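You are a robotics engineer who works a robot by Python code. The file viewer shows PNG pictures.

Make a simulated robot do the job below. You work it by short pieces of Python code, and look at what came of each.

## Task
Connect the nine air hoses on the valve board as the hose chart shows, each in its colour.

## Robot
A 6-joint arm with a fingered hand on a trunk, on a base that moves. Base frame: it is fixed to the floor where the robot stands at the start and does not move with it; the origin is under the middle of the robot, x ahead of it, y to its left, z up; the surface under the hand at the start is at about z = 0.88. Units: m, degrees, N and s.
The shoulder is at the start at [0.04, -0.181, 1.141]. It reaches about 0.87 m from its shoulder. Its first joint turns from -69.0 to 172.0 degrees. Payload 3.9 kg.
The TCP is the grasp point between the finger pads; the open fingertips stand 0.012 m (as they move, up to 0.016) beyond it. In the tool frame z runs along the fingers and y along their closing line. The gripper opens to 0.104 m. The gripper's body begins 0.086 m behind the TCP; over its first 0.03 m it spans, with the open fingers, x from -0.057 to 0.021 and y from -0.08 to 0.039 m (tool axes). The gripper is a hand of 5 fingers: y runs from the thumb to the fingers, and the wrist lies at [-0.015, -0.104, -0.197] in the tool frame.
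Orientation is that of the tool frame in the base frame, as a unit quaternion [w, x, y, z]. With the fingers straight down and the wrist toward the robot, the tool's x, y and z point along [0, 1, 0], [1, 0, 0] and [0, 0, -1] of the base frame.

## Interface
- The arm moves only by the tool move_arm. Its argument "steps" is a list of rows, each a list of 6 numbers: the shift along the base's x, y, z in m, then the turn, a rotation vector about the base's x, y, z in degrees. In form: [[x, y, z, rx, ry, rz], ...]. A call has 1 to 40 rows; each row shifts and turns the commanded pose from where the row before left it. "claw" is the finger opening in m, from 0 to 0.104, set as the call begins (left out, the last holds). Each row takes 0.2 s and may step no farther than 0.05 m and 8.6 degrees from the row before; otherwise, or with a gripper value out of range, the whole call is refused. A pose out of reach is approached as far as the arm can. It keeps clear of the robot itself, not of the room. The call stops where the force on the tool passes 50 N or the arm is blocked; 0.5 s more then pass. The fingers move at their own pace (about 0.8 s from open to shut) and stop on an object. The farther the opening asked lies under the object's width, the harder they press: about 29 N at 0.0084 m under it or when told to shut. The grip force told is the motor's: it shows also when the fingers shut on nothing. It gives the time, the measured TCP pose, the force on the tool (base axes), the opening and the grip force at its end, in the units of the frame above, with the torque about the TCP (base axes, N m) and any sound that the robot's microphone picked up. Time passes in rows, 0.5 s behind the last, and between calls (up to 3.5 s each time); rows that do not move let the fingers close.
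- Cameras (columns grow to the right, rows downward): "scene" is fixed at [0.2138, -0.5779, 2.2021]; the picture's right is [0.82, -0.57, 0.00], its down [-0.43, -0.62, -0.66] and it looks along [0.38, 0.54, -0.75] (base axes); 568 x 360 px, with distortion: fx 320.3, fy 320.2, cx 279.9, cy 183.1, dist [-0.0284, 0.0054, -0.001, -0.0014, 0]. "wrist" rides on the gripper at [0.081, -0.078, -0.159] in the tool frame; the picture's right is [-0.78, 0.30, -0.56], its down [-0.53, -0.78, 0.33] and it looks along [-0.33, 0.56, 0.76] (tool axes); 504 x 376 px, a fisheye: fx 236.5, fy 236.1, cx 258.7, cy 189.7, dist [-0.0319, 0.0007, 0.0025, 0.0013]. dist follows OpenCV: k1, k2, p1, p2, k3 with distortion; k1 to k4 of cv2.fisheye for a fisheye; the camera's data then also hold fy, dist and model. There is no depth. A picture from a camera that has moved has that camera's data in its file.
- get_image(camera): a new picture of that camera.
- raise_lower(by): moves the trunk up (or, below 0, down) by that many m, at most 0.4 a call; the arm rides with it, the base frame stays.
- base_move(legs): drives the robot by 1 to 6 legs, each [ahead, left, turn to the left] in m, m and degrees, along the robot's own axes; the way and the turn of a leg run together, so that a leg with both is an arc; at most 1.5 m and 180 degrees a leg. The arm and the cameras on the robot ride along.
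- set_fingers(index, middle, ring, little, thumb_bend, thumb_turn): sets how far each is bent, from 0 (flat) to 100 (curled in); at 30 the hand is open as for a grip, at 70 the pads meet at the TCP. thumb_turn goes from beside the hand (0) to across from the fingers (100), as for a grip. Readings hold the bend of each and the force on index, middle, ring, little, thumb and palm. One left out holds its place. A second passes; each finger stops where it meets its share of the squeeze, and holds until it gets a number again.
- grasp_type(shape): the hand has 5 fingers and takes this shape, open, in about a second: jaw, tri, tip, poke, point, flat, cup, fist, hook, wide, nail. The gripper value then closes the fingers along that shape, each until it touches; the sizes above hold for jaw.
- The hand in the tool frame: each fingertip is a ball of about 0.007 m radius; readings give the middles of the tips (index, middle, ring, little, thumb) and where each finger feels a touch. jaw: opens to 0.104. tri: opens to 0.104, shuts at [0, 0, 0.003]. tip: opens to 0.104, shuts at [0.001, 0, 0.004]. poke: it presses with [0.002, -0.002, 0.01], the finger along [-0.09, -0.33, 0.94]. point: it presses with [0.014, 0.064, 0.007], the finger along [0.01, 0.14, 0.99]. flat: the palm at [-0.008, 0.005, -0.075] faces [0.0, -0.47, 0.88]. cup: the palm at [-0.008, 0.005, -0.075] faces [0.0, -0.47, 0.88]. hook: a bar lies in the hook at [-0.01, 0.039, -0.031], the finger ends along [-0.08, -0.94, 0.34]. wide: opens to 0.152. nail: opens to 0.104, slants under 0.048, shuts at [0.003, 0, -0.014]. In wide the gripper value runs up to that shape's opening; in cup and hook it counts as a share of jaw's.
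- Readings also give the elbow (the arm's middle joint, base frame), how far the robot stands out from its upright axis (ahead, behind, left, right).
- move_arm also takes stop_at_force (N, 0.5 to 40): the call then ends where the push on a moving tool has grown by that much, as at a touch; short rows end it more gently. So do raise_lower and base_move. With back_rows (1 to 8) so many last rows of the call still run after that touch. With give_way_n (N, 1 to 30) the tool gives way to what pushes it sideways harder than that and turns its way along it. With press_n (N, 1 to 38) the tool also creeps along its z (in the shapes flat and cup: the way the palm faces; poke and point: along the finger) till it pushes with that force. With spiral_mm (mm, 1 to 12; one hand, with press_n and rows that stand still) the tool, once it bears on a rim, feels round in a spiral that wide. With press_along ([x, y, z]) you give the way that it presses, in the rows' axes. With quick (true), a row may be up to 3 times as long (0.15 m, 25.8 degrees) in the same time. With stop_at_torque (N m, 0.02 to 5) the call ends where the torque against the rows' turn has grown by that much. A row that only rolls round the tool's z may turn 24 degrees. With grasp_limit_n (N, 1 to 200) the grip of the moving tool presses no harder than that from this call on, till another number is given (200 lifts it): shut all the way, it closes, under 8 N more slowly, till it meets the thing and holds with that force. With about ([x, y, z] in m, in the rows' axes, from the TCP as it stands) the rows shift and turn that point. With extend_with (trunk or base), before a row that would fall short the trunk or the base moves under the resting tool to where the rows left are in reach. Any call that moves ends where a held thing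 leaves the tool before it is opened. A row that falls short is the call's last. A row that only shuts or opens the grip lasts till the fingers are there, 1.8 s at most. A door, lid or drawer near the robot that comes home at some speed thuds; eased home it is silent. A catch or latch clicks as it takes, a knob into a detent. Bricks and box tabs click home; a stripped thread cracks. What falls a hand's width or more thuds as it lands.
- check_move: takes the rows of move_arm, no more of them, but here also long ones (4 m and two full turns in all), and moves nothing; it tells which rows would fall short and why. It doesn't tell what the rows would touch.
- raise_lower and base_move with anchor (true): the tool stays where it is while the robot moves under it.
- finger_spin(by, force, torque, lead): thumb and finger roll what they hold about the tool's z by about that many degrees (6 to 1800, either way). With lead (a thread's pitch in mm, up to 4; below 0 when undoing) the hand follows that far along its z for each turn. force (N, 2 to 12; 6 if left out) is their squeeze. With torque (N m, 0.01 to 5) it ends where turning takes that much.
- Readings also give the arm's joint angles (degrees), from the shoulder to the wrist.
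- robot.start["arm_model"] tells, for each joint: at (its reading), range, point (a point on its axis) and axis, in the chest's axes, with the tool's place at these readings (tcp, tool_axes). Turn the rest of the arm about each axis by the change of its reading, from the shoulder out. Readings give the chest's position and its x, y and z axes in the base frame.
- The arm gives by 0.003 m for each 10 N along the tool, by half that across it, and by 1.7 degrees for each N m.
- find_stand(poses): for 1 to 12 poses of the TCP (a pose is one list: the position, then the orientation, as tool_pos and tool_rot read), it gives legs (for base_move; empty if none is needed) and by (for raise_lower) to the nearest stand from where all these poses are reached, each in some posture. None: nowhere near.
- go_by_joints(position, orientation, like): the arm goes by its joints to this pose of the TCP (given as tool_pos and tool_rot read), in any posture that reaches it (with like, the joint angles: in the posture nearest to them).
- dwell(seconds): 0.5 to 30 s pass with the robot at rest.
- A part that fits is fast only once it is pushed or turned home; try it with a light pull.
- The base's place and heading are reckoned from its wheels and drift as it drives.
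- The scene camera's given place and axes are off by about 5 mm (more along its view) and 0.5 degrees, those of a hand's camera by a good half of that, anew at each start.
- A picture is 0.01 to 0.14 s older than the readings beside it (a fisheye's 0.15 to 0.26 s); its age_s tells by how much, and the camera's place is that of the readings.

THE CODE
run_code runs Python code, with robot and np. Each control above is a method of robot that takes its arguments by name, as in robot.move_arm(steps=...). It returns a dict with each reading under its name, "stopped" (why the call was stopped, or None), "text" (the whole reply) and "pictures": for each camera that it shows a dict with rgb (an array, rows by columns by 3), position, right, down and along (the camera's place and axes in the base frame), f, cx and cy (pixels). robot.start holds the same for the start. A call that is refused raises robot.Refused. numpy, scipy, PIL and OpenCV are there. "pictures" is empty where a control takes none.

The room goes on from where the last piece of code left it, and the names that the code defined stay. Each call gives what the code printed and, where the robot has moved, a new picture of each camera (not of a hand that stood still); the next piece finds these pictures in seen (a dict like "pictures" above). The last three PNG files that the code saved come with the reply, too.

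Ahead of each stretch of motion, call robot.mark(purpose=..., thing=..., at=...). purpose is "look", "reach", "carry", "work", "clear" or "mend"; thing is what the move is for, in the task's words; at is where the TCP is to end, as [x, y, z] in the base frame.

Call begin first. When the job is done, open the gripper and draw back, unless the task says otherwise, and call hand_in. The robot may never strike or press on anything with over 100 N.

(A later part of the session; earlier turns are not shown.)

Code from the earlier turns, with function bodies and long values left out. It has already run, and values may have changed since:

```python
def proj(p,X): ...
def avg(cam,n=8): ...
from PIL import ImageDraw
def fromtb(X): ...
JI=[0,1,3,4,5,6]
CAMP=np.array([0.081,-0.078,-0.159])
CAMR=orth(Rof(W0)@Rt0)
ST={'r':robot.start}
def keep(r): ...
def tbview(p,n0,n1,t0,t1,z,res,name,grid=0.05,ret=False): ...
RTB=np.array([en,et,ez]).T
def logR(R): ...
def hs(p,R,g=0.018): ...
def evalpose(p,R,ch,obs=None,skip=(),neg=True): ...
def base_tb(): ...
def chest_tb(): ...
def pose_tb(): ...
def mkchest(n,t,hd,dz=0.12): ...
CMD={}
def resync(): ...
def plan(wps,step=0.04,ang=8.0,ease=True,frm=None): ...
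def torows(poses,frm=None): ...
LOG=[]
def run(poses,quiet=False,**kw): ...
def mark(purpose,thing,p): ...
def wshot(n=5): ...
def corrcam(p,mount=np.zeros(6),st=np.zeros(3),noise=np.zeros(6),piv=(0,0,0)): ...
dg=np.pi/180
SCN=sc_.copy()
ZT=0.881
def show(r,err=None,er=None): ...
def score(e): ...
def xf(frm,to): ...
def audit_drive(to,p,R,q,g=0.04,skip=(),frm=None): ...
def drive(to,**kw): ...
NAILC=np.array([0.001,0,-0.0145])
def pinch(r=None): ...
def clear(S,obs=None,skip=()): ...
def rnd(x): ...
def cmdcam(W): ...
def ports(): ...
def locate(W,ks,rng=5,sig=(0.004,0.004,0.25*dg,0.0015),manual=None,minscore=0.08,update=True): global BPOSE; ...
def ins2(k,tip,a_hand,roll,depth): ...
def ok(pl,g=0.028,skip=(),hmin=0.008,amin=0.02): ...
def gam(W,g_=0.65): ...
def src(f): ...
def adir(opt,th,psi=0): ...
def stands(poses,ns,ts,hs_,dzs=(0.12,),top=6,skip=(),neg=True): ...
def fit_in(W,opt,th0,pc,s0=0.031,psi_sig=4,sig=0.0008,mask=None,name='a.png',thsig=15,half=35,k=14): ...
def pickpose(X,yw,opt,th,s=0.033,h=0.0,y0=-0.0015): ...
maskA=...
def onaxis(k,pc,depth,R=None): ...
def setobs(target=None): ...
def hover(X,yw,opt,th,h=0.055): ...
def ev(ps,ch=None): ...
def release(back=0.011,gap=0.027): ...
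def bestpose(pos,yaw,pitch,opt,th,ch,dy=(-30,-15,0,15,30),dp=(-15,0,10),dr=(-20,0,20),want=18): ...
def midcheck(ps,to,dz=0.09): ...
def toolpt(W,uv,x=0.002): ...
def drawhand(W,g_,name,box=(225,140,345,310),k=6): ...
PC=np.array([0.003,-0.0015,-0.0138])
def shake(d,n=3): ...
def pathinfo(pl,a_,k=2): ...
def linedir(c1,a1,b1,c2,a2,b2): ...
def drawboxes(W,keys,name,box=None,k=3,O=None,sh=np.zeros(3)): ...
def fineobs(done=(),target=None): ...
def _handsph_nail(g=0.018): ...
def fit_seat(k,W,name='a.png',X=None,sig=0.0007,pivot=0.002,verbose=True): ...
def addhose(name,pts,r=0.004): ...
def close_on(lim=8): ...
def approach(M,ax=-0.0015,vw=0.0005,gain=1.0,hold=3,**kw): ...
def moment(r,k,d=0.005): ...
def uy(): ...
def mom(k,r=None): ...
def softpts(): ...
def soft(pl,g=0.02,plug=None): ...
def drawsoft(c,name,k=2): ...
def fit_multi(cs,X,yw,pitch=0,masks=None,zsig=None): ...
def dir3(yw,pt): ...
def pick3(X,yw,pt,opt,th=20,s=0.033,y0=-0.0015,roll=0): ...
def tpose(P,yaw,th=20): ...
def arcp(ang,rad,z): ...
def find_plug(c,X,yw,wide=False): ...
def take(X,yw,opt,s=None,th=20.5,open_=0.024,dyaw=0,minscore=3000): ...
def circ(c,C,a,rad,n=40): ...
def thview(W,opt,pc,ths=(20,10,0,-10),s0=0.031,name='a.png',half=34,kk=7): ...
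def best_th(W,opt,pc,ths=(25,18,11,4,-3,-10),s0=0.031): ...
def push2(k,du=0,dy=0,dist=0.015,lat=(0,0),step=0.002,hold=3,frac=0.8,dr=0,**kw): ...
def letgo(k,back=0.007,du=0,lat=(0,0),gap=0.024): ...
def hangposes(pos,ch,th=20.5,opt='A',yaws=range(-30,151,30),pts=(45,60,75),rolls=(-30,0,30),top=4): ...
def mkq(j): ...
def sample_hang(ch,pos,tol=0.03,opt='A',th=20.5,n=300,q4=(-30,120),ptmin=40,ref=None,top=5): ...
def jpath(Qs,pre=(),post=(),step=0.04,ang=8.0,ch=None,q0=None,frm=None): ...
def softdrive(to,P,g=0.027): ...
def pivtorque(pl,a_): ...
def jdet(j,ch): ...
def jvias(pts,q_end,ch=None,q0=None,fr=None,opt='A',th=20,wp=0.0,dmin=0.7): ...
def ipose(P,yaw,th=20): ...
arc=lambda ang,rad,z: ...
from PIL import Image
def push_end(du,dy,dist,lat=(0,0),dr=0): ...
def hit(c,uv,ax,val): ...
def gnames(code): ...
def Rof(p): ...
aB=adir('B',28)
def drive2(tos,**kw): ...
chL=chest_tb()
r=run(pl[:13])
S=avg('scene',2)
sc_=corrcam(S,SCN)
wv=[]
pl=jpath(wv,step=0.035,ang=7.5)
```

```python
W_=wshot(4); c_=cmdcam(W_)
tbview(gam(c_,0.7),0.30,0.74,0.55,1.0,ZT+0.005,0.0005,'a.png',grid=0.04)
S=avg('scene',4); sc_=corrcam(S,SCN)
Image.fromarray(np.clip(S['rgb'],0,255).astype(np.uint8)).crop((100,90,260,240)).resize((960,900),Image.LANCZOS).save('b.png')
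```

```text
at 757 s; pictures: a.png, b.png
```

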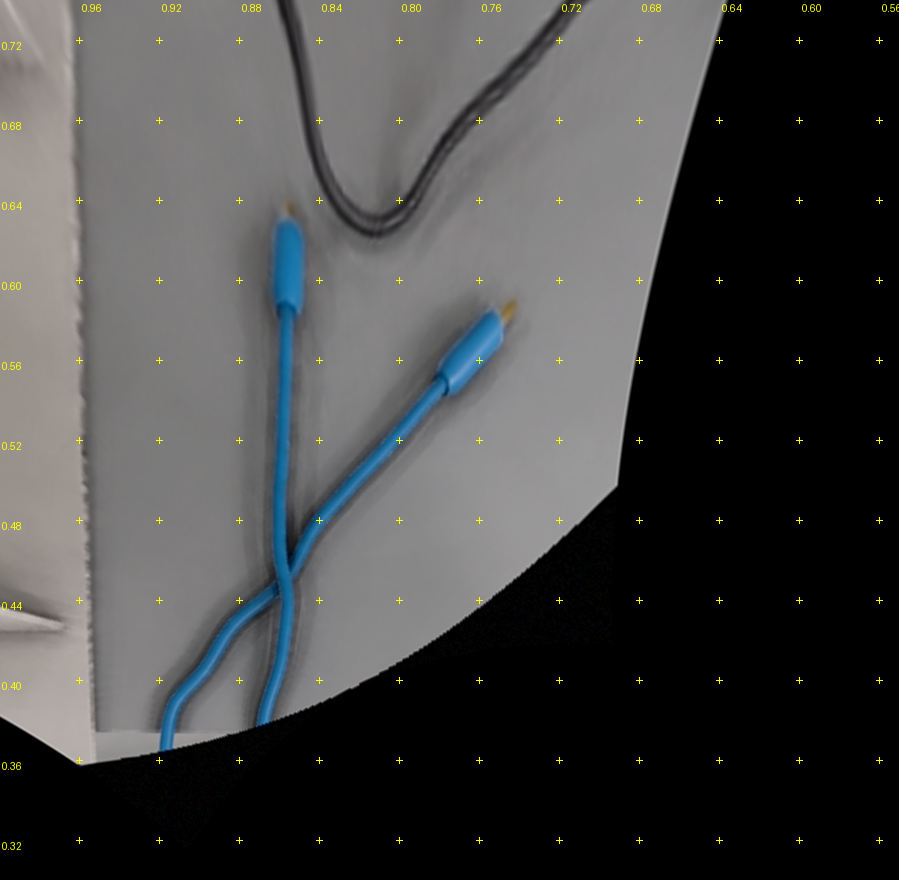

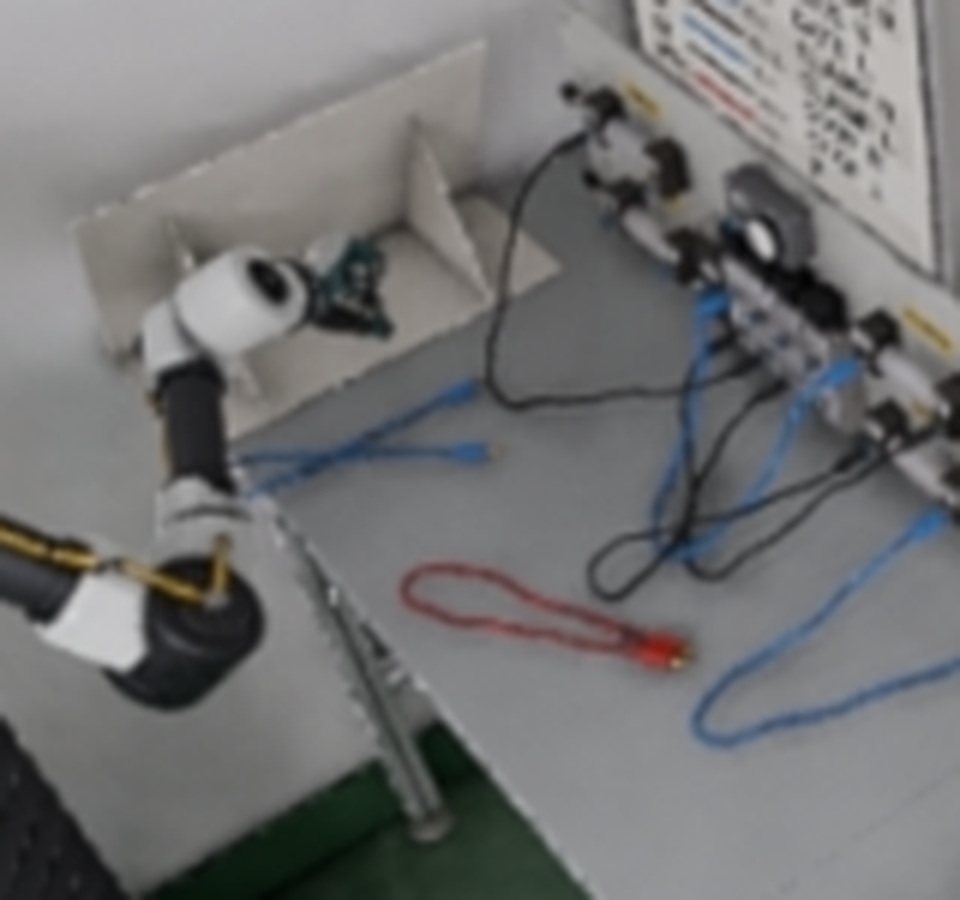

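```python
X1,y1,_=find_plug(c_,np.array([0.605,0.856,ZT+0.007]),0); X2,y2,_=find_plug(c_,np.array([0.565,0.762,ZT+0.007]),-40)
c=locate(W_,['P','STOP R','GATE R','STOP L'],rng=12,sig=(0.01,0.01,0.6*dg,0.0015))
k='GATE R'; setobs(k); aA=adir('A',21); tA=NAILC+aA*0.032
pk=pickpose(X1,y1,'A',22,s=0.033)
for ro_ in (15,30,45):
    print(ro_); res=stands([pk,ins2(k,tA,aA,ro_,0.015),ins2(k,tA,aA,ro_,-0.06)],(-0.1,-0.03,0.04,0.08),(0.72,0.8),(25,35,45),dzs=(0.17,),top=3,skip=('table',))
print('plug2'); pk2=pickpose(X2,y2,'A',22,s=0.033)
res=stands([pk2],(-0.1,-0.03,0.04),(0.6,0.7,0.8),(0,15,30,45),dzs=(0.17,),top=6,skip=('table',))
```

```text
plug [0.6043 0.8555 0.888 ] yaw -2.1 score 2493
plug [0.5619 0.7646 0.888 ] yaw -42.2 score 3620
board [0.7992 0.6433 0.4867 0.0216] shift mm [-15.9   5.   23.2] res px {'P': 0.7, 'STOP R': 0.1, 'STOP L': 0.4}
15
(2, [3, 15, 2], (0.04, 0.8, 35, 0.17))
(0, [8, 13, 0], (0.04, 0.72, 45, 0.17))
(-2, [-1, 7, -2], (0.08, 0.8, 35, 0.17))
30
(6, [15, 16, 6], (-0.03, 0.8, 45, 0.17))
(2, [2, 20, 5], (0.04, 0.72, 35, 0.17))
(0, [3, 13, 0], (0.04, 0.8, 35, 0.17))
45
(12, [15, 24, 12], (-0.03, 0.8, 45, 0.17))
(7, [7, 11, 12], (-0.03, 0.72, 45, 0.17))
(7, [8, 12, 7], (0.04, 0.8, 45, 0.17))
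plug2
(0, [0], (-0.03, 0.8, 30, 0.17))
(0, [0], (0.04, 0.8, 15, 0.17))
(-4, [-4], (0.04, 0.8, 30, 0.17))
(-5, [-5], (-0.03, 0.8, 45, 0.17))
(-7, [-7], (-0.03, 0.7, 45, 0.17))
(-7, [-7], (0.04, 0.7, 30, 0.17))
at 757 s; pictures: none, as the robot has not moved
```

```python
BPOSE=np.array([0.8151,0.6383,0.0,-0.0015])
def portview(W,name='a.png',box=None,kk=4):
    cc=cmdcam(W); Pp=ports(); im=Image.fromarray(np.clip(gam(cc,0.7)['rgb'],0,255).astype(np.uint8))
    uv=proj(cc,fromtb([Pp[k_] for k_ in Pp])); ins=(uv[:,0]>0)&(uv[:,0]<504)&(uv[:,1]>0)&(uv[:,1]<376)
    box=box or (max(0,int(uv[ins,0].min())-30),max(0,int(uv[ins,1].min())-30),min(504,int(uv[ins,0].max())+30),min(376,int(uv[ins,1].max())+30))
    kk=int(max(2,min(8,1000/max(box[2]-box[0],box[3]-box[1]))))
    I_=im.crop(box).resize(((box[2]-box[0])*kk,(box[3]-box[1])*kk),Image.LANCZOS); d_=ImageDraw.Draw(I_)
    for k_,(u,v) in zip(Pp,uv):
        u=(u-box[0]+.5)*kk-.5; v=(v-box[1]+.5)*kk-.5; d_.ellipse([u-3,v-3,u+3,v+3],outline='red'); d_.text((u+5,v),k_,fill='yellow')
    I_.save(name); print(box,kk)
portview(W_)
```

```text
(209, 213, 358, 376) 6
at 757 s; pictures: a.png
```

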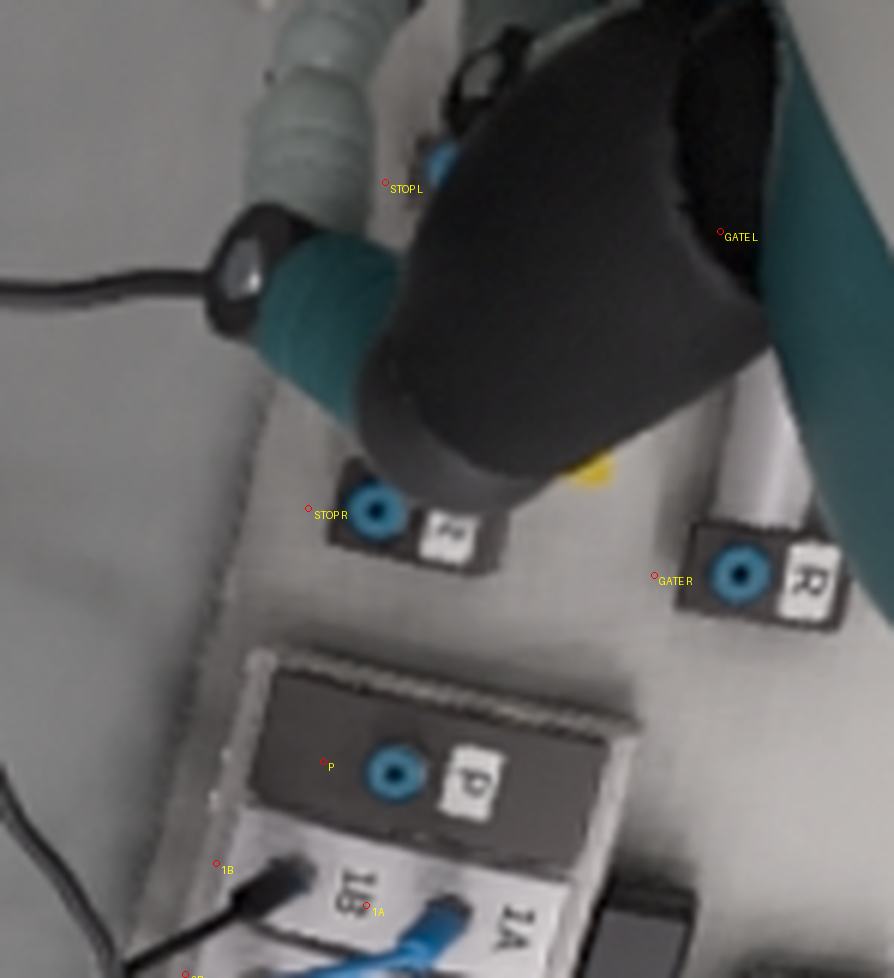

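```python
p,R=W_['cmd']; print((p+R@CAMP).round(4),(np.array(W_['position'])@RTB).round(4))
Rm=RTB.T@(np.linalg.inv(CAMR)@Rof(W_)).T; print(np.degrees(logR(Rm@R.T)).round(2))
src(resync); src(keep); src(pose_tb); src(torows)
```

```text
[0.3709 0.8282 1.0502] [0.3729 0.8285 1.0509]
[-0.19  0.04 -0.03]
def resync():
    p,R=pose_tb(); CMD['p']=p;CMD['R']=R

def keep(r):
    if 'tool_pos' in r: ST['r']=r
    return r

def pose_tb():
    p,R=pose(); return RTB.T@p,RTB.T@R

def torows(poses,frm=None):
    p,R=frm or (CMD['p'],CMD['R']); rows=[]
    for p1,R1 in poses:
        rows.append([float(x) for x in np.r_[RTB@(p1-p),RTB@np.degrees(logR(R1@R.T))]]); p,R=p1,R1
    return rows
at 757 s; pictures: none, as the robot has not moved
```

```python
r=keep(robot.dwell(seconds=0.5)); resync(); show(r)
W_=wshot(4); c_=cmdcam(W_)
c=locate(W_,['P','STOP R','GATE R'],rng=14,sig=(0.01,0.01,0.6*dg,0.0015)); portview(W_)
X1,y1,_=find_plug(c_,np.array([0.605,0.856,ZT+0.007]),0,wide=True); X2,y2,_=find_plug(c_,np.array([0.565,0.762,ZT+0.007]),-40,wide=True)
tbview(gam(c_,0.7),0.30,0.74,0.55,1.0,ZT+0.005,0.0005,'b.png',grid=0.04)
```

```text
t 757.4 stop: None | tcp [0.5533 0.8687 0.9883] err mm None None | F [-0.3  1.3  0.7] gap 0.0003 grip 17.9 ff [0.0, 0.0, 0.0, 0.0, 0.0, 0.0]
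    {'mean force': [0.07, -0.16, 0.3]}
board [0.8079 0.6458 0.2234 0.    ] shift mm [-7.2  7.5  1.5] res px {'P': 0.3, 'STOP R': 0.5, 'GATE R': 0.3}
(209, 207, 360, 376) 5
plug [0.5847 0.8499 0.888 ] yaw -0.6 score 2631
plug [0.5511 0.7672 0.888 ] yaw -41.3 score 3699
at 757 s; pictures: scene, wrist, a.png, b.png
```

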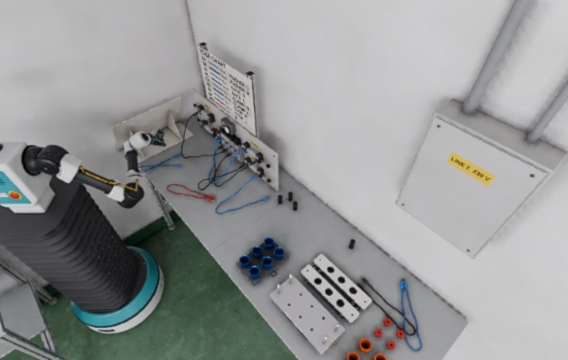

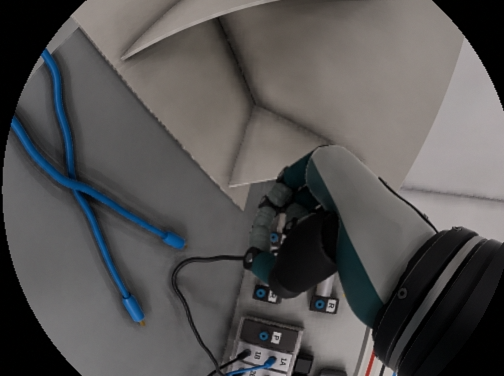

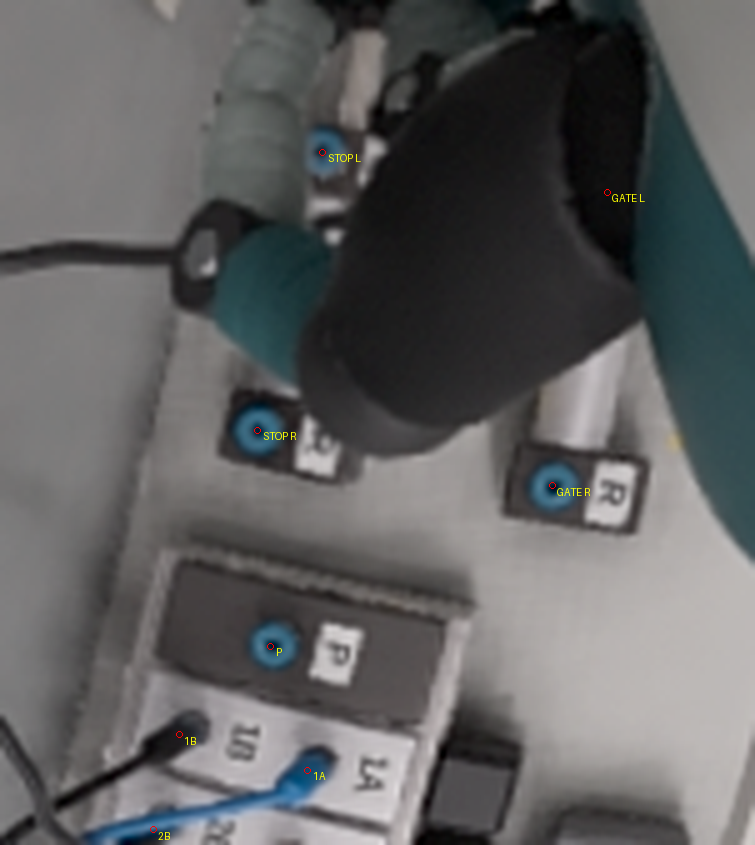

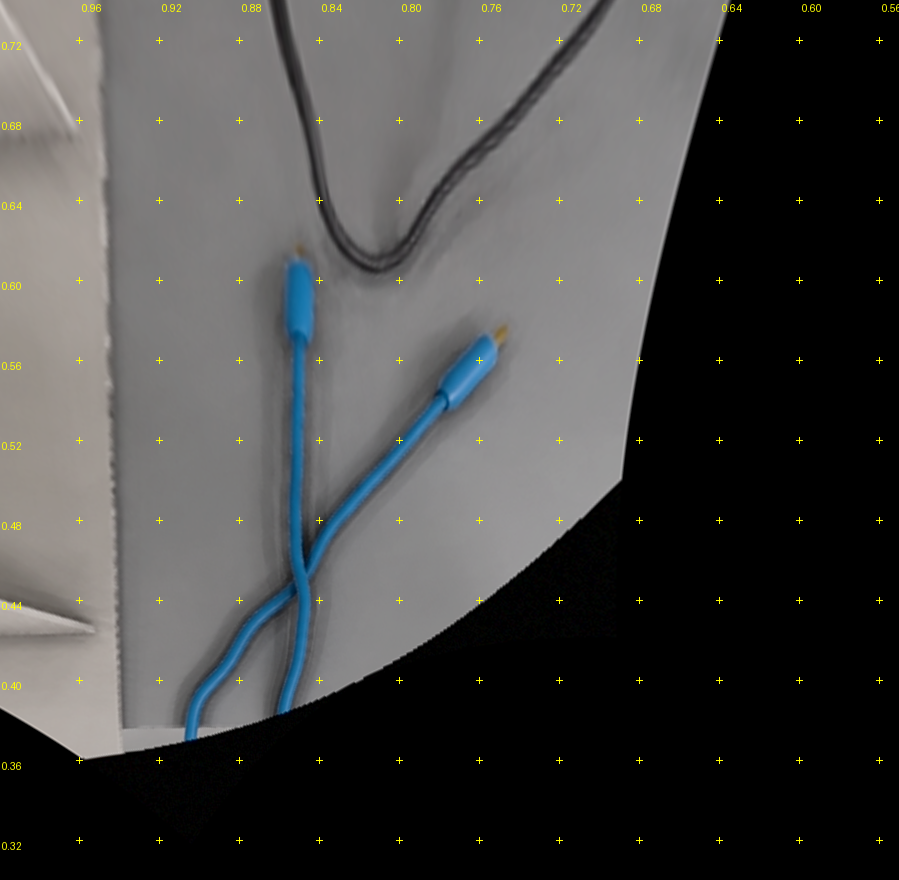

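```python
pk=pickpose(X1,y1,'A',22,s=0.033); pk2=pickpose(X2,y2,'A',22,s=0.033)
for nm,P in (('p1',pk),('p2',pk2)):
    res=stands([P],(-0.1,-0.03,0.04,0.08),(0.7,0.8),(0,15,30,45,60),dzs=(0.08,0.17),top=0,skip=('table',))
    for x in res[:6]:
        e=evalpose(*P,mkchest(*x[2]),skip=('table',)); print(nm,x[0],x[2],e[0][JI].round().astype(int).tolist(),rnd(e[3]))
for ro_ in (15,30,45):
  for S_ in ((-0.03,0.8,45),(0.04,0.8,35),(0.0,0.8,42)):
    for dz in (0.12,0.17):
        o_=[]
        for P in (pk,ins2(k,tA,aA,ro_,-0.06),ins2(k,tA,aA,ro_,0.015)):
            e=evalpose(*P,mkchest(*S_,dz),skip=('table',)); o_.append((score(e),e and e[0][JI].round().astype(int).tolist()))
        print(ro_,S_,dz,o_)
```

```text
p1 7 (-0.1, 0.8, 45, 0.08) [41, 10, 62, -35, -107, 128] (0.008, 'cardrib', 7)
p1 6 (-0.1, 0.8, 30, 0.08) [53, -6, 41, -46, -96, 130] (0.007, 'cardrib', 7)
p1 5 (-0.03, 0.8, 30, 0.08) [40, -11, 64, -52, -104, 123] (0.009, 'cardrib', 7)
p1 5 (-0.03, 0.8, 30, 0.17) [38, -10, 41, -49, -91, 138] (0.005, 'cardrib', 7)
p1 5 (-0.03, 0.8, 45, 0.17) [27, 4, 61, -37, -101, 137] (0.005, 'cardrib', 7)
p1 5 (0.04, 0.8, 45, 0.17) [17, -2, 76, -43, -107, 135] (0.006, 'cardrib', 7)
p2 3 (-0.03, 0.8, 30, 0.17) [44, -3, 33, -31, -110, 169] (0.054, 'cardrib', 7)
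p2 1 (-0.1, 0.8, 30, 0.08) [61, 0, 27, -31, -114, 163] (0.055, 'cardrib', 7)
p2 0 (-0.1, 0.8, 45, 0.17) [50, 14, 20, -19, -103, 171] (0.053, 'cardrib', 7)
p2 -2 (-0.03, 0.8, 15, 0.08) [54, -18, 37, -44, -117, 160] (0.056, 'cardrib', 7)
p2 -3 (-0.1, 0.7, 45, 0.08) [61, 8, 27, -23, -118, 171] (0.053, 'cardrib', 7)
p2 -3 (-0.1, 0.8, 60, 0.17) [26, 31, 53, 3, -119, 175] (0.053, 'cardrib', 7)
15 (-0.03, 0.8, 45) 0.12 [(5, [28, 5, 72, -38, -109, 130]), (3, [52, 22, 63, -15, -111, 121]), (-5, [78, 22, 14, -23, -85, 123])]
15 (-0.03, 0.8, 45) 0.17 [(5, [27, 4, 61, -37, -101, 137]), (11, [48, 21, 57, -15, -104, 124]), (-99, None)]
15 (0.04, 0.8, 35) 0.12 [(0, [25, -12, 77, -54, -106, 125]), (-1, [50, 6, 74, -27, -116, 116]), (12, [63, 9, 47, -24, -102, 120])]
15 (0.04, 0.8, 35) 0.17 [(0, [23, -11, 67, -51, -100, 133]), (5, [44, 6, 69, -26, -109, 121]), (17, [60, 9, 38, -24, -94, 124])]
15 (0.0, 0.8, 42) 0.12 [(5, [26, -1, 76, -44, -109, 129]), (0, [50, 18, 70, -19, -115, 120]), (17, [67, 19, 37, -21, -97, 121])]
15 (0.0, 0.8, 42) 0.17 [(5, [25, -1, 65, -42, -102, 136]), (7, [45, 16, 64, -18, -108, 123]), (4, [66, 18, 24, -21, -87, 126])]
30 (-0.03, 0.8, 45) 0.12 [(5, [28, 5, 72, -38, -109, 130]), (2, [47, 29, 74, 6, -112, 129]), (16, [68, 27, 37, -3, -93, 122])]
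30 (-0.03, 0.8, 45) 0.17 [(5, [27, 4, 61, -37, -101, 137]), (10, [43, 28, 69, 5, -104, 130]), (1, [68, 26, 22, -5, -80, 123])]
30 (0.04, 0.8, 35) 0.12 [(0, [25, -12, 77, -54, -106, 125]), (-3, [46, 12, 84, -7, -118, 125]), (10, [59, 14, 58, -7, -105, 123])]
30 (0.04, 0.8, 35) 0.17 [(0, [23, -11, 67, -51, -100, 133]), (4, [41, 11, 79, -7, -110, 127]), (18, [55, 13, 52, -7, -96, 125])]
30 (0.0, 0.8, 42) 0.12 [(5, [26, -1, 76, -44, -109, 129]), (0, [46, 24, 80, 3, -116, 129]), (14, [61, 24, 50, -2, -100, 123])]
30 (0.0, 0.8, 42) 0.17 [(5, [25, -1, 65, -42, -102, 136]), (6, [40, 23, 75, 2, -108, 130]), (22, [58, 23, 42, -3, -91, 125])]
45 (-0.03, 0.8, 45) 0.12 [(5, [28, 5, 72, -38, -109, 130]), (8, [40, 39, 83, 29, -107, 141]), (21, [61, 34, 49, 17, -94, 125])]
45 (-0.03, 0.8, 45) 0.17 [(5, [27, 4, 61, -37, -101, 137]), (15, [36, 36, 77, 27, -99, 139]), (18, [59, 32, 39, 16, -84, 124])]
45 (0.04, 0.8, 35) 0.12 [(0, [25, -12, 77, -54, -106, 125]), (0, [41, 21, 93, 16, -116, 137]), (11, [54, 20, 68, 13, -104, 129])]
45 (0.04, 0.8, 35) 0.17 [(0, [23, -11, 67, -51, -100, 133]), (7, [35, 19, 88, 14, -107, 136]), (19, [49, 19, 62, 12, -96, 129])]
45 (0.0, 0.8, 42) 0.12 [(5, [26, -1, 76, -44, -109, 129]), (4, [39, 34, 89, 27, -111, 142]), (15, [55, 30, 60, 18, -99, 129])]
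45 (0.0, 0.8, 42) 0.17 [(5, [25, -1, 65, -42, -102, 136]), (12, [34, 31, 84, 24, -103, 140]), (24, [52, 29, 53, 17, -91, 128])]
at 757 s; pictures: none, as the robot has not moved
```

```python
Hv=hover(X1,y1,'B',28,h=0.045); pk=pickpose(X1,y1,'B',28,s=0.032); ev([Hv,pk])
pl=plan([Hv],step=0.025,ang=6)
if ok(pl,0.024,hmin=0.01):
    soft(pl,0.024)
    mark('mend','blue hose plug for GATE R (slipped, picked up again)',pk[0])
    r=run(pl,hold=2,claw=0.024)
    W_=wshot(4); c_=cmdcam(W_); X,yw,sc=find_plug(c_,X1,y1,wide=True)
    tbview(gam(c_,0.7),0.52,0.66,0.77,0.93,ZT+0.006,0.0002,'b.png',grid=0.02)
```

```text
53 ([7, 49, 88, 56, -51, -52], (0.152, 'hose 1A', 6)) (0.044, 'table', 0)
47 ([3, 45, 88, 52, -47, -52], (0.125, 'table', 6)) (-0.001, 'table', 0)
rows 5 ikerr 0.000 jump 10 margin (34, 0, [-5, 46, 110, 20, -52, -21]) arm (0.144, 'cardface', 7, 0) hand (0.044, 'table', 0, 4) end [7, 49, 88, 56, -51, -52]
soft {}
t 759.6 stop: None | tcp [0.6127 0.8504 0.9199] err mm [-0.6 -0.7 -0.8] [-0.2 -0.   0.4] | F [0.3 0.3 0. ] gap 0.0238 grip 0.1 ff [0.0, 0.0, 0.1, 0.0, 0.0, 0.0]
    {'mean force': [-0.08, 0.28, -0.13]}
plug [0.5846 0.8497 0.888 ] yaw -1.2 score 4622
at 760 s; pictures: scene, wrist, b.png
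```

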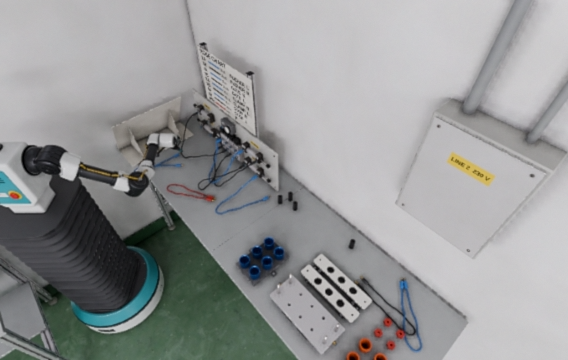

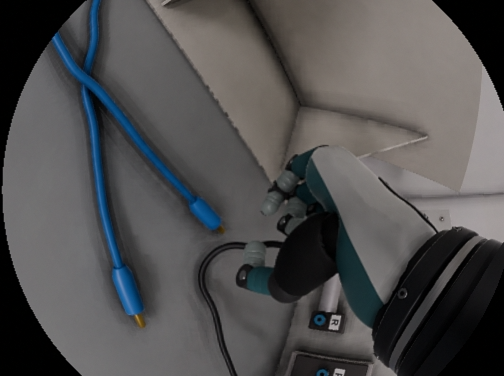

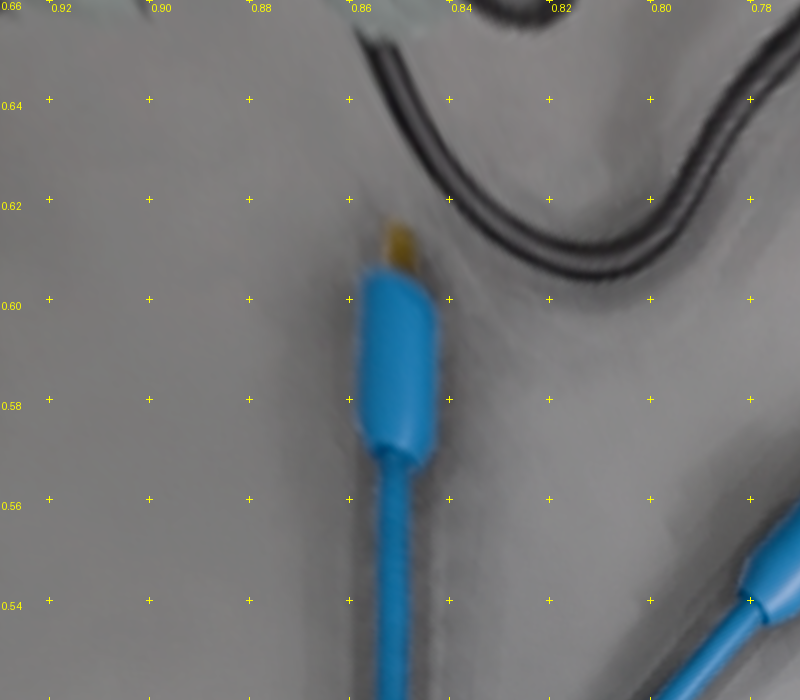

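```python
def close_on(lim=8,pn=4):
    r=run([],hold=4,press_n=pn,press_along=[0,0,-1],quiet=True)
    for i in range(2):
        if r['finger forces'][0]+r['finger forces'][4]>1.5 or r['mean force'][2]>1.5: break
        r=run([],hold=3,press_n=pn,press_along=[0,0,-1],quiet=True)
    show(r); z_=(CMD['p']+CMD['R']@NAILC)[2]; print('pinch z %.4f'%z_)
    if z_>ZT+0.0105 or max(r['finger forces'][1:4])>1.0: print('NOT DOWN'); return None
    return run([],hold=6,claw=0,grasp_limit_n=lim,press_n=pn,press_along=[0,0,-1])
r=take(X,yw,'B',s=0.032,th=26,minscore=1500)
```

```text
rows 5 ikerr 0.000 jump 1 margin (48, 4, [3, 45, 88, 54, -48, -51]) arm (0.156, 'hose 1A', 6, 0) hand (0.055, 'cardfoot', 2, 4) end [3, 45, 88, 54, -48, -51]
t 761.3 stop: None | tcp [0.588  0.8507 0.8789] err mm [-0.9 -0.4 -0.5] [ 0.3 -0.  -0.2] | F [-0.6 -0.   0.3] gap 0.0239 grip 0.2 ff [0.1, 0.0, 0.1, 0.0, 0.0, 0.0]
    {'mean force': [0.09, -0.38, -0.1]}
plug [0.5816 0.8499 0.888 ] yaw -2.5 score 3721
CHECK
at 761 s; pictures: scene, wrist, b.png
```

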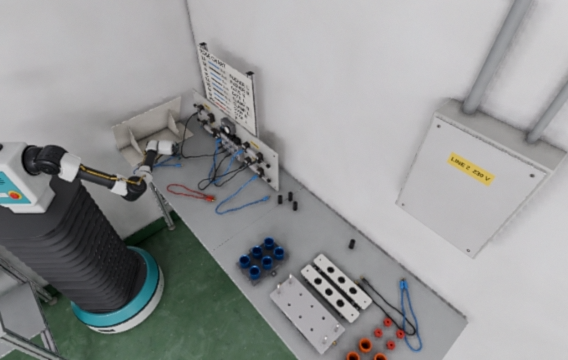

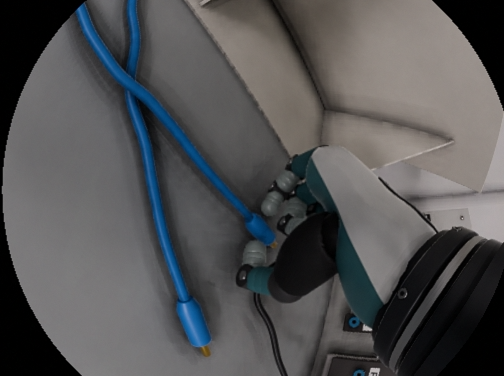

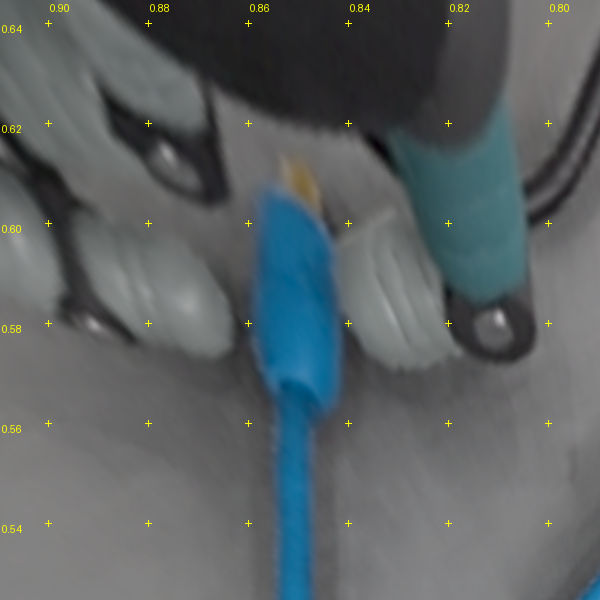

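```python
r=close_on()
```

```text
t 762.3 stop: None | tcp [0.5889 0.8513 0.8752] err mm None None | F [1.8 0.4 4.3] gap 0.0243 grip 0.1 ff [2.0, 0.0, 0.0, 0.0, 1.4, 0.1]
    {'mean force': [0.28, -0.16, 1.02], 'touch': [[0.0059, 0.0148, -0.0071], None, None, None, [0.008, -0.0151, -0.0078]]}
pinch z 0.8878
t 764.1 stop: None | tcp [0.5893 0.8513 0.8753] err mm [ 0.4 -0.   0.1] [ 0.1 -0.   0. ] | F [-0.2 -0.6  4.1] gap 0.0091 grip 8.1 ff [11.6, 0.0, 0.1, 0.0, 9.5, 0.1]
    {'mean force': [0.16, 0.69, 4.15], 'touch': [[0.0035, 0.0047, -0.0117], None, None, None, [0.0039, -0.0091, -0.0128]]}
at 764 s; pictures: scene, wrist
```

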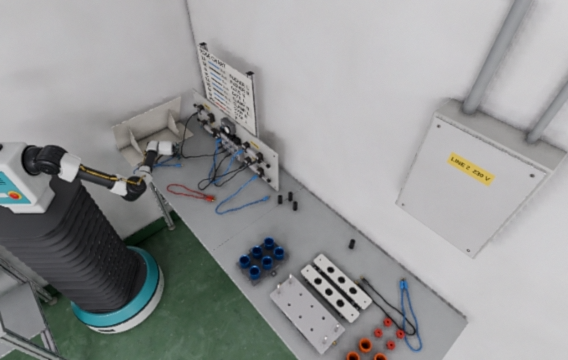

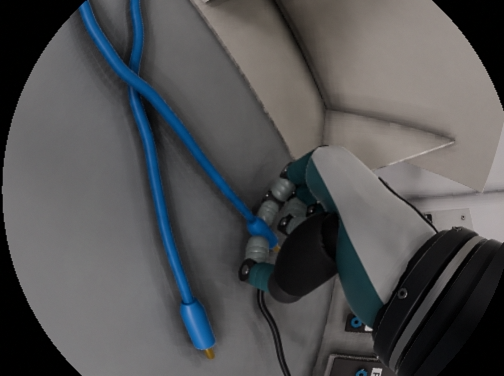

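```python
def gq(r):
    t_=r.get('touch')
    if not t_ or t_[0] is None or t_[4] is None: return None
    f_=np.array(r['fingertips']); return '%.1f gap %.1f F %.1f | tipz %.1f %.1f touchz %.1f %.1f dy %.1f tips dy %.1f'%(r['time_s'],r['finger_gap']*1e3,r['finger forces'][0],f_[0,2]*1e3,f_[4,2]*1e3,t_[0][2]*1e3,t_[4][2]*1e3,(t_[0][1]-t_[4][1])*1e3,(f_[0,1]-f_[4,1])*1e3)
for r in LOG:
    t_=r['time_s']
    if (274<t_<296 or 320<t_<330 or 368<t_<380 or 686<t_<698 or t_>726) and gq(r): print(gq(r))
```

```text
275.9 gap 9.6 F 9.7 | tipz -14.4 -14.9 touchz -11.4 -13.0 dy 16.0 tips dy 24.4
277.2 gap 9.5 F 4.9 | tipz -14.4 -14.9 touchz -14.0 -14.6 dy 12.7 tips dy 24.4
278.3 gap 9.6 F 5.6 | tipz -14.4 -14.9 touchz -12.7 -14.5 dy 12.2 tips dy 24.4
283.4 gap 9.1 F 9.9 | tipz -13.7 -16.2 touchz -11.2 -13.5 dy 15.9 tips dy 23.3
284.9 gap 7.3 F 6.3 | tipz -13.3 -14.1 touchz -13.0 -15.4 dy 13.6 tips dy 22.7
290.2 gap 7.2 F 6.1 | tipz -13.4 -14.6 touchz -13.0 -14.0 dy 13.6 tips dy 24.5
291.3 gap 7.3 F 11.5 | tipz -13.4 -14.9 touchz -11.4 -13.0 dy 12.0 tips dy 23.5
291.8 gap 7.3 F 11.6 | tipz -13.4 -14.9 touchz -11.2 -12.9 dy 12.5 tips dy 23.5
320.8 gap 10.5 F 9.2 | tipz -15.0 -17.2 touchz -10.0 -16.6 dy 14.3 tips dy 24.5
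322.3 gap 7.2 F 5.4 | tipz -13.6 -15.5 touchz -13.0 -15.0 dy 11.5 tips dy 22.6
325.8 gap 7.1 F 13.2 | tipz -13.8 -16.3 touchz -13.7 -15.2 dy 13.6 tips dy 22.5
328.8 gap 7.1 F 13.3 | tipz -13.8 -15.0 touchz -14.0 -15.3 dy 13.4 tips dy 22.8
371.5 gap 6.4 F 7.6 | tipz -13.7 -15.4 touchz -14.0 -14.5 dy 12.3 tips dy 21.4
373.1 gap 6.4 F 10.0 | tipz -13.7 -15.4 touchz -14.1 -14.9 dy 12.5 tips dy 21.4
374.5 gap 6.5 F 6.5 | tipz -13.7 -14.6 touchz -13.9 -13.4 dy 12.8 tips dy 22.1
687.3 gap 7.7 F 8.9 | tipz -14.8 -15.1 touchz -12.2 -14.4 dy 14.5 tips dy 23.1
688.1 gap 7.5 F 8.1 | tipz -14.8 -15.1 touchz -12.4 -15.2 dy 14.6 tips dy 23.1
689.3 gap 8.9 F 3.6 | tipz -14.4 -16.5 touchz -13.9 -15.0 dy 13.5 tips dy 23.7
691.7 gap 6.8 F 7.3 | tipz -12.6 -14.5 touchz -13.9 -16.0 dy 12.4 tips dy 23.1
696.8 gap 5.8 F 12.9 | tipz -14.9 -15.0 touchz -13.7 -14.6 dy 14.1 tips dy 20.9
697.6 gap 5.2 F 22.1 | tipz -13.7 -15.0 touchz -14.1 -14.3 dy 13.1 tips dy 20.7
727.3 gap 11.2 F 6.6 | tipz -14.7 -15.4 touchz -12.4 -14.0 dy 14.8 tips dy 24.8
728.4 gap 9.3 F 2.4 | tipz -13.9 -15.2 touchz -12.4 -12.3 dy 13.7 tips dy 24.6
734.5 gap 6.9 F 6.1 | tipz -14.9 -14.8 touchz -11.0 -12.0 dy 12.9 tips dy 21.6
752.7 gap 5.6 F 6.9 | tipz -14.9 -14.5 touchz -11.7 -9.3 dy 13.0 tips dy 21.0
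762.3 gap 24.3 F 2.0 | tipz -14.4 -15.1 touchz -7.1 -7.8 dy 29.9 tips dy 38.7
764.1 gap 9.1 F 11.6 | tipz -14.5 -15.6 touchz -11.7 -12.8 dy 13.8 tips dy 23.2
at 764 s; pictures: none, as the robot has not moved
```

```python
mark('carry','blue hose plug to GATE R',ports()['GATE R'])
pl=plan([(CMD['p']+[-0.002,0,0.024],CMD['R'])],step=0.008,ease=False)
r=run(pl); print(gq(r))
SG_=(0.0,0.79,48); aB=adir('B',26); tB=NAILC+aB*0.032
chG=xf(base_tb(),SG_)(*chest_tb()); ev([ins2(k,tB,aB,0,d) for d in (-0.06,-0.01,0.015)],chG)
P_=xf(SG_,base_tb())(*ins2(k,tB,aB,0,-0.07)); print((P_[0]+P_[1]@PC).round(3)); ev([P_])
pl=plan([P_],step=0.04); ok(pl,0.008); soft(pl,0.008); softdrive(SG_,P_,0.008); audit_drive(SG_,*P_,ST['qend'],g=0.008)
```

```text
t 765.3 stop: None | tcp [0.5865 0.8509 0.898 ] err mm [-0.8 -0.4 -1.3] [-0.1  0.2 -0. ] | F [-0.4  0.7 -0.8] gap 0.0093 grip 3.5 ff [3.5, 0.1, 0.0, 0.1, 3.4, 0.0]
    {'touch': [[0.0031, 0.0036, -0.0134], None, None, None, [0.0029, -0.0097, -0.0127]]}
765.3 gap 9.3 F 3.5 | tipz -14.5 -15.0 touchz -13.4 -12.7 dy 13.3 tips dy 25.8
47 ([10, 64, 96, 70, -58, -46], (0.105, 'fit AIR', 6)) (0.064, 'cap GATE R', 13)
46 ([26, 53, 80, 65, -68, -60], (0.068, 'fit AIR', 6)) (0.014, 'cap GATE R', 13)
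43 ([35, 50, 70, 62, -71, -67], (0.052, 'fit AIR', 6)) (-0.011, 'cap GATE R', 13)
[0.598 0.847 1.047]
45 ([6, 66, 99, 70, -55, -43], (0.194, 'cardface', 7)) (0.102, 'cardface', 15)
rows 5 ikerr 0.000 jump 4 margin (45, 3, [5, 65, 99, 69, -55, -43]) arm (0.167, 'hose 1A', 6, 0) hand (0.043, 'table', 0, 0) end [6, 66, 99, 70, -55, -43]
soft {}
soft {}
drive [ 0.066 -0.081 -2.5  ] arm (0.11293253801797819, 'fit AIR', 6, np.float64(1.0)) hand (0.07043905889711086, 'hose GATE L', 2, np.float64(1.0)) max n -0.000
at 765 s; pictures: scene, wrist
```

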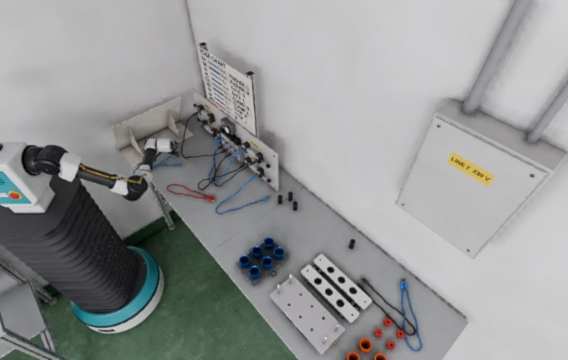

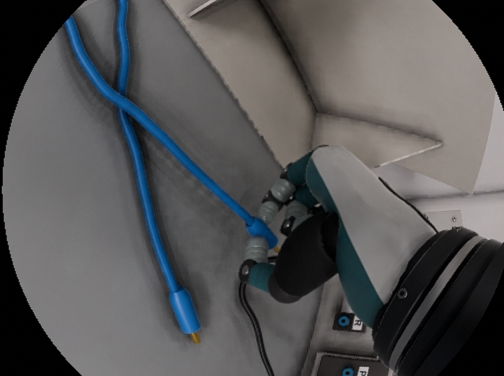

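```python
setobs(k); ev([ins2(k,tB,aB,0,0.015)],chG)
r=run(pl,claw=0,grasp_limit_n=14); print(gq(r))
r=drive(SG_); print(gq(r))
W_=wshot(4); c=locate(W_,['P','STOP R','2A','3A','4A','AIR','4B'],rng=10,sig=(0.01,0.01,0.6*dg,0.0015)); portview(W_,'b.png')
o=thview(W_,'B',pinch(),ths=(36,28,20,12),s0=0.032)
```

```text
43 ([35, 50, 70, 62, -71, -67], (0.06, 'reg', 6)) (0.007, 'cap GATE R', 13)
t 766.8 stop: None | tcp [0.6077 0.8491 1.035 ] err mm [ 0.7  0.7 -0.9] [-0.1  0.2  0. ] | F [-0.1  0.5 -0.6] gap 0.0076 grip 6.3 ff [7.4, 0.0, 0.0, 0.0, 7.3, 0.0]
    {'touch': [[0.0031, 0.0046, -0.0141], None, None, None, [0.0029, -0.0088, -0.0138]]}
766.8 gap 7.6 F 7.4 | tipz -14.5 -15.6 touchz -14.1 -13.8 dy 13.4 tips dy 24.0
t 768.7 stop: None | tcp [0.7123 0.8177 1.0355] err mm None None | F [ 0.2  0.6 -0.1] gap 0.0071 grip 6.6 ff [7.1, 0.0, 0.0, 0.0, 7.0, 0.0]
    {'touch': [[0.0038, 0.0037, -0.0136], None, None, None, [0.003, -0.0093, -0.0128]]}
base [1.300e-03 7.948e-01 4.830e+01]
768.7 gap 7.1 F 7.1 | tipz -14.5 -14.0 touchz -13.6 -12.8 dy 13.0 tips dy 23.8
board [ 8.086e-01  6.490e-01  4.361e-01 -4.000e-04] shift mm [ 0.7  3.2 -0.4] res px {'P': 0.1, 'STOP R': 0.2}
(165, 164, 351, 376) 4
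  th 36 psi 12.8 off [-0.3 -0.5] s 30.7 score 1879 tip [-20.7   3.5   4.7]
  th 28 psi 6.2 off [ 0.  -0.4] s 35.9 score 2658 tip [-28.1   0.7   3.5]
  th 20 psi 4.6 off [-0.3 -0.6] s 34.2 score 3029 tip [-28.5  -0.7  -1.2]
  th 12 psi -0.7 off [-0.7 -0.3] s 33.8 score 2682 tip [-29.6  -3.5  -5.5]
at 769 s; pictures: scene, wrist, b.png, a.png
```

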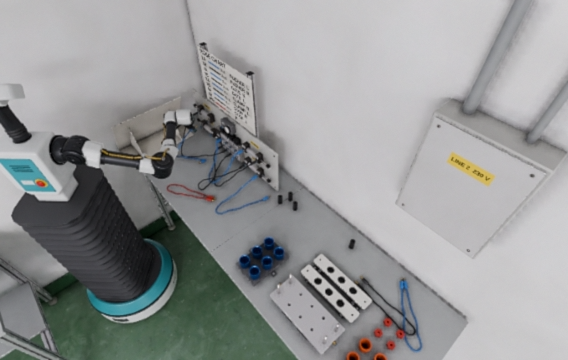

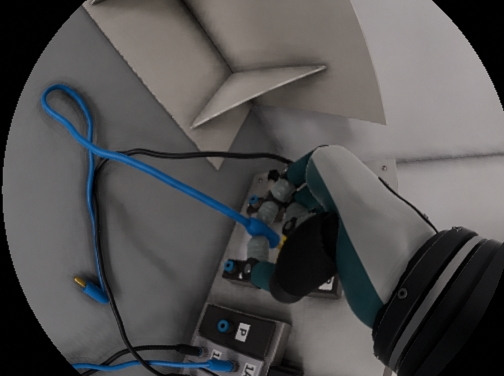

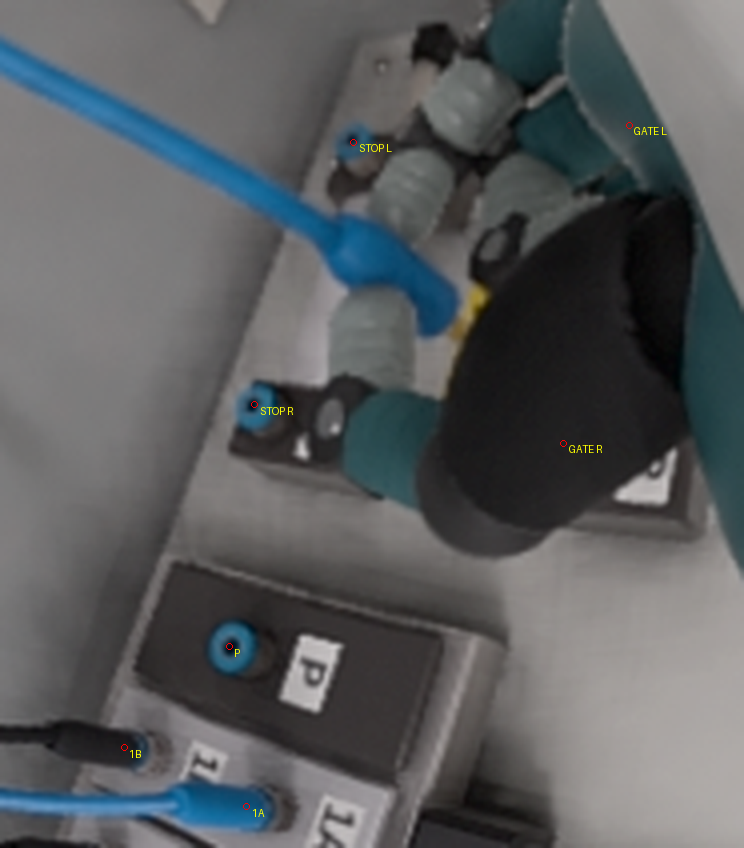

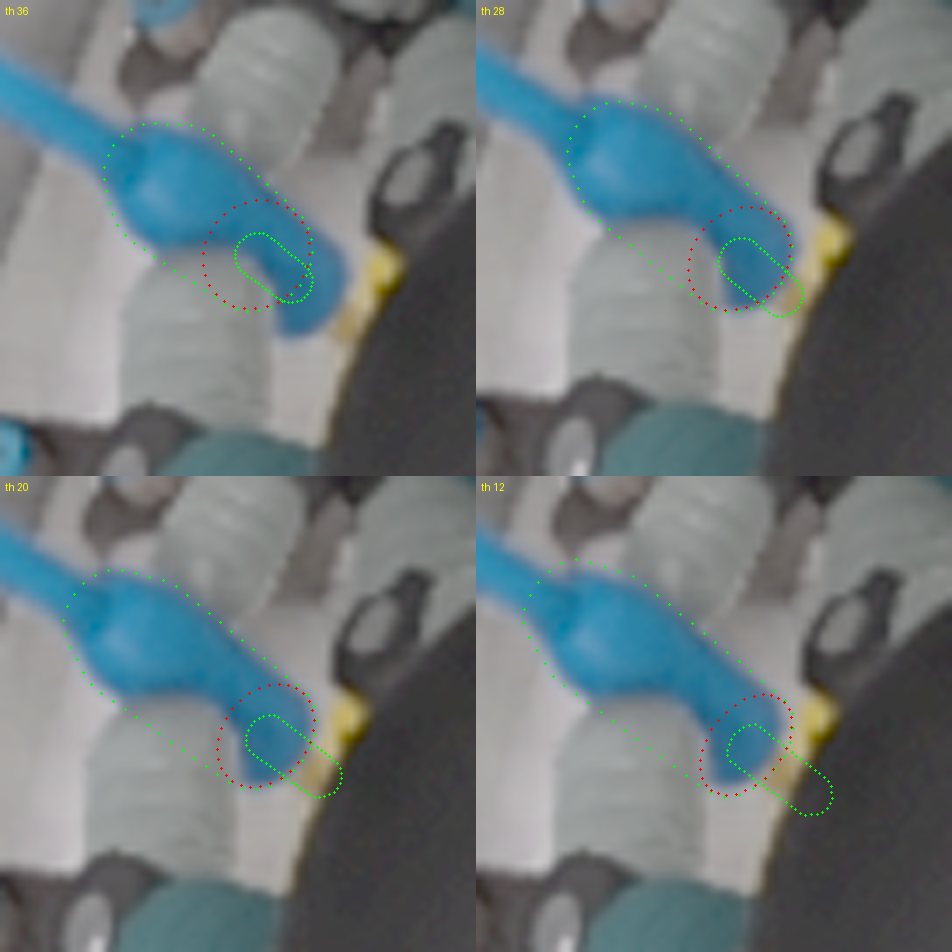

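```python
setobs(k); tip,a=fit_in(W_,'B',23,pinch(),s0=0.034,psi_sig=4,thsig=8,mask=maskA)
for ro_ in (0,10,20,45):
    print(ro_,[rnd(clear(hs(*ins2(k,tip,a,ro_,d),0.008),skip=('fit GATE R',))) for d in (0.008,0.015)])
```

```text
th 22.5 psi 5.6 off -0.3 -0.7 s 34.6 tip [-28.4  -0.1   0.3] score 3166
  th 22.1 psi 5.3 off -0.7 -0.4 s 34.8 tip [-28.5   0.    0.5] score 3166
  th 21.5 psi 5.0 off -0.0 -0.8 s 33.2 tip [-27.5  -0.7  -1. ] score 3166
0 [(0.011, 'cap GATE R', 13), (0.007, 'cap GATE R', 13)]
10 [(0.01, 'cap GATE R', 13), (0.007, 'cap GATE R', 9)]
20 [(0.009, 'cap GATE R', 13), (0.006, 'cap GATE R', 13)]
45 [(0.013, 'cap GATE R', 13), (0.008, 'cap GATE R', 9)]
at 769 s; pictures: a.png
```

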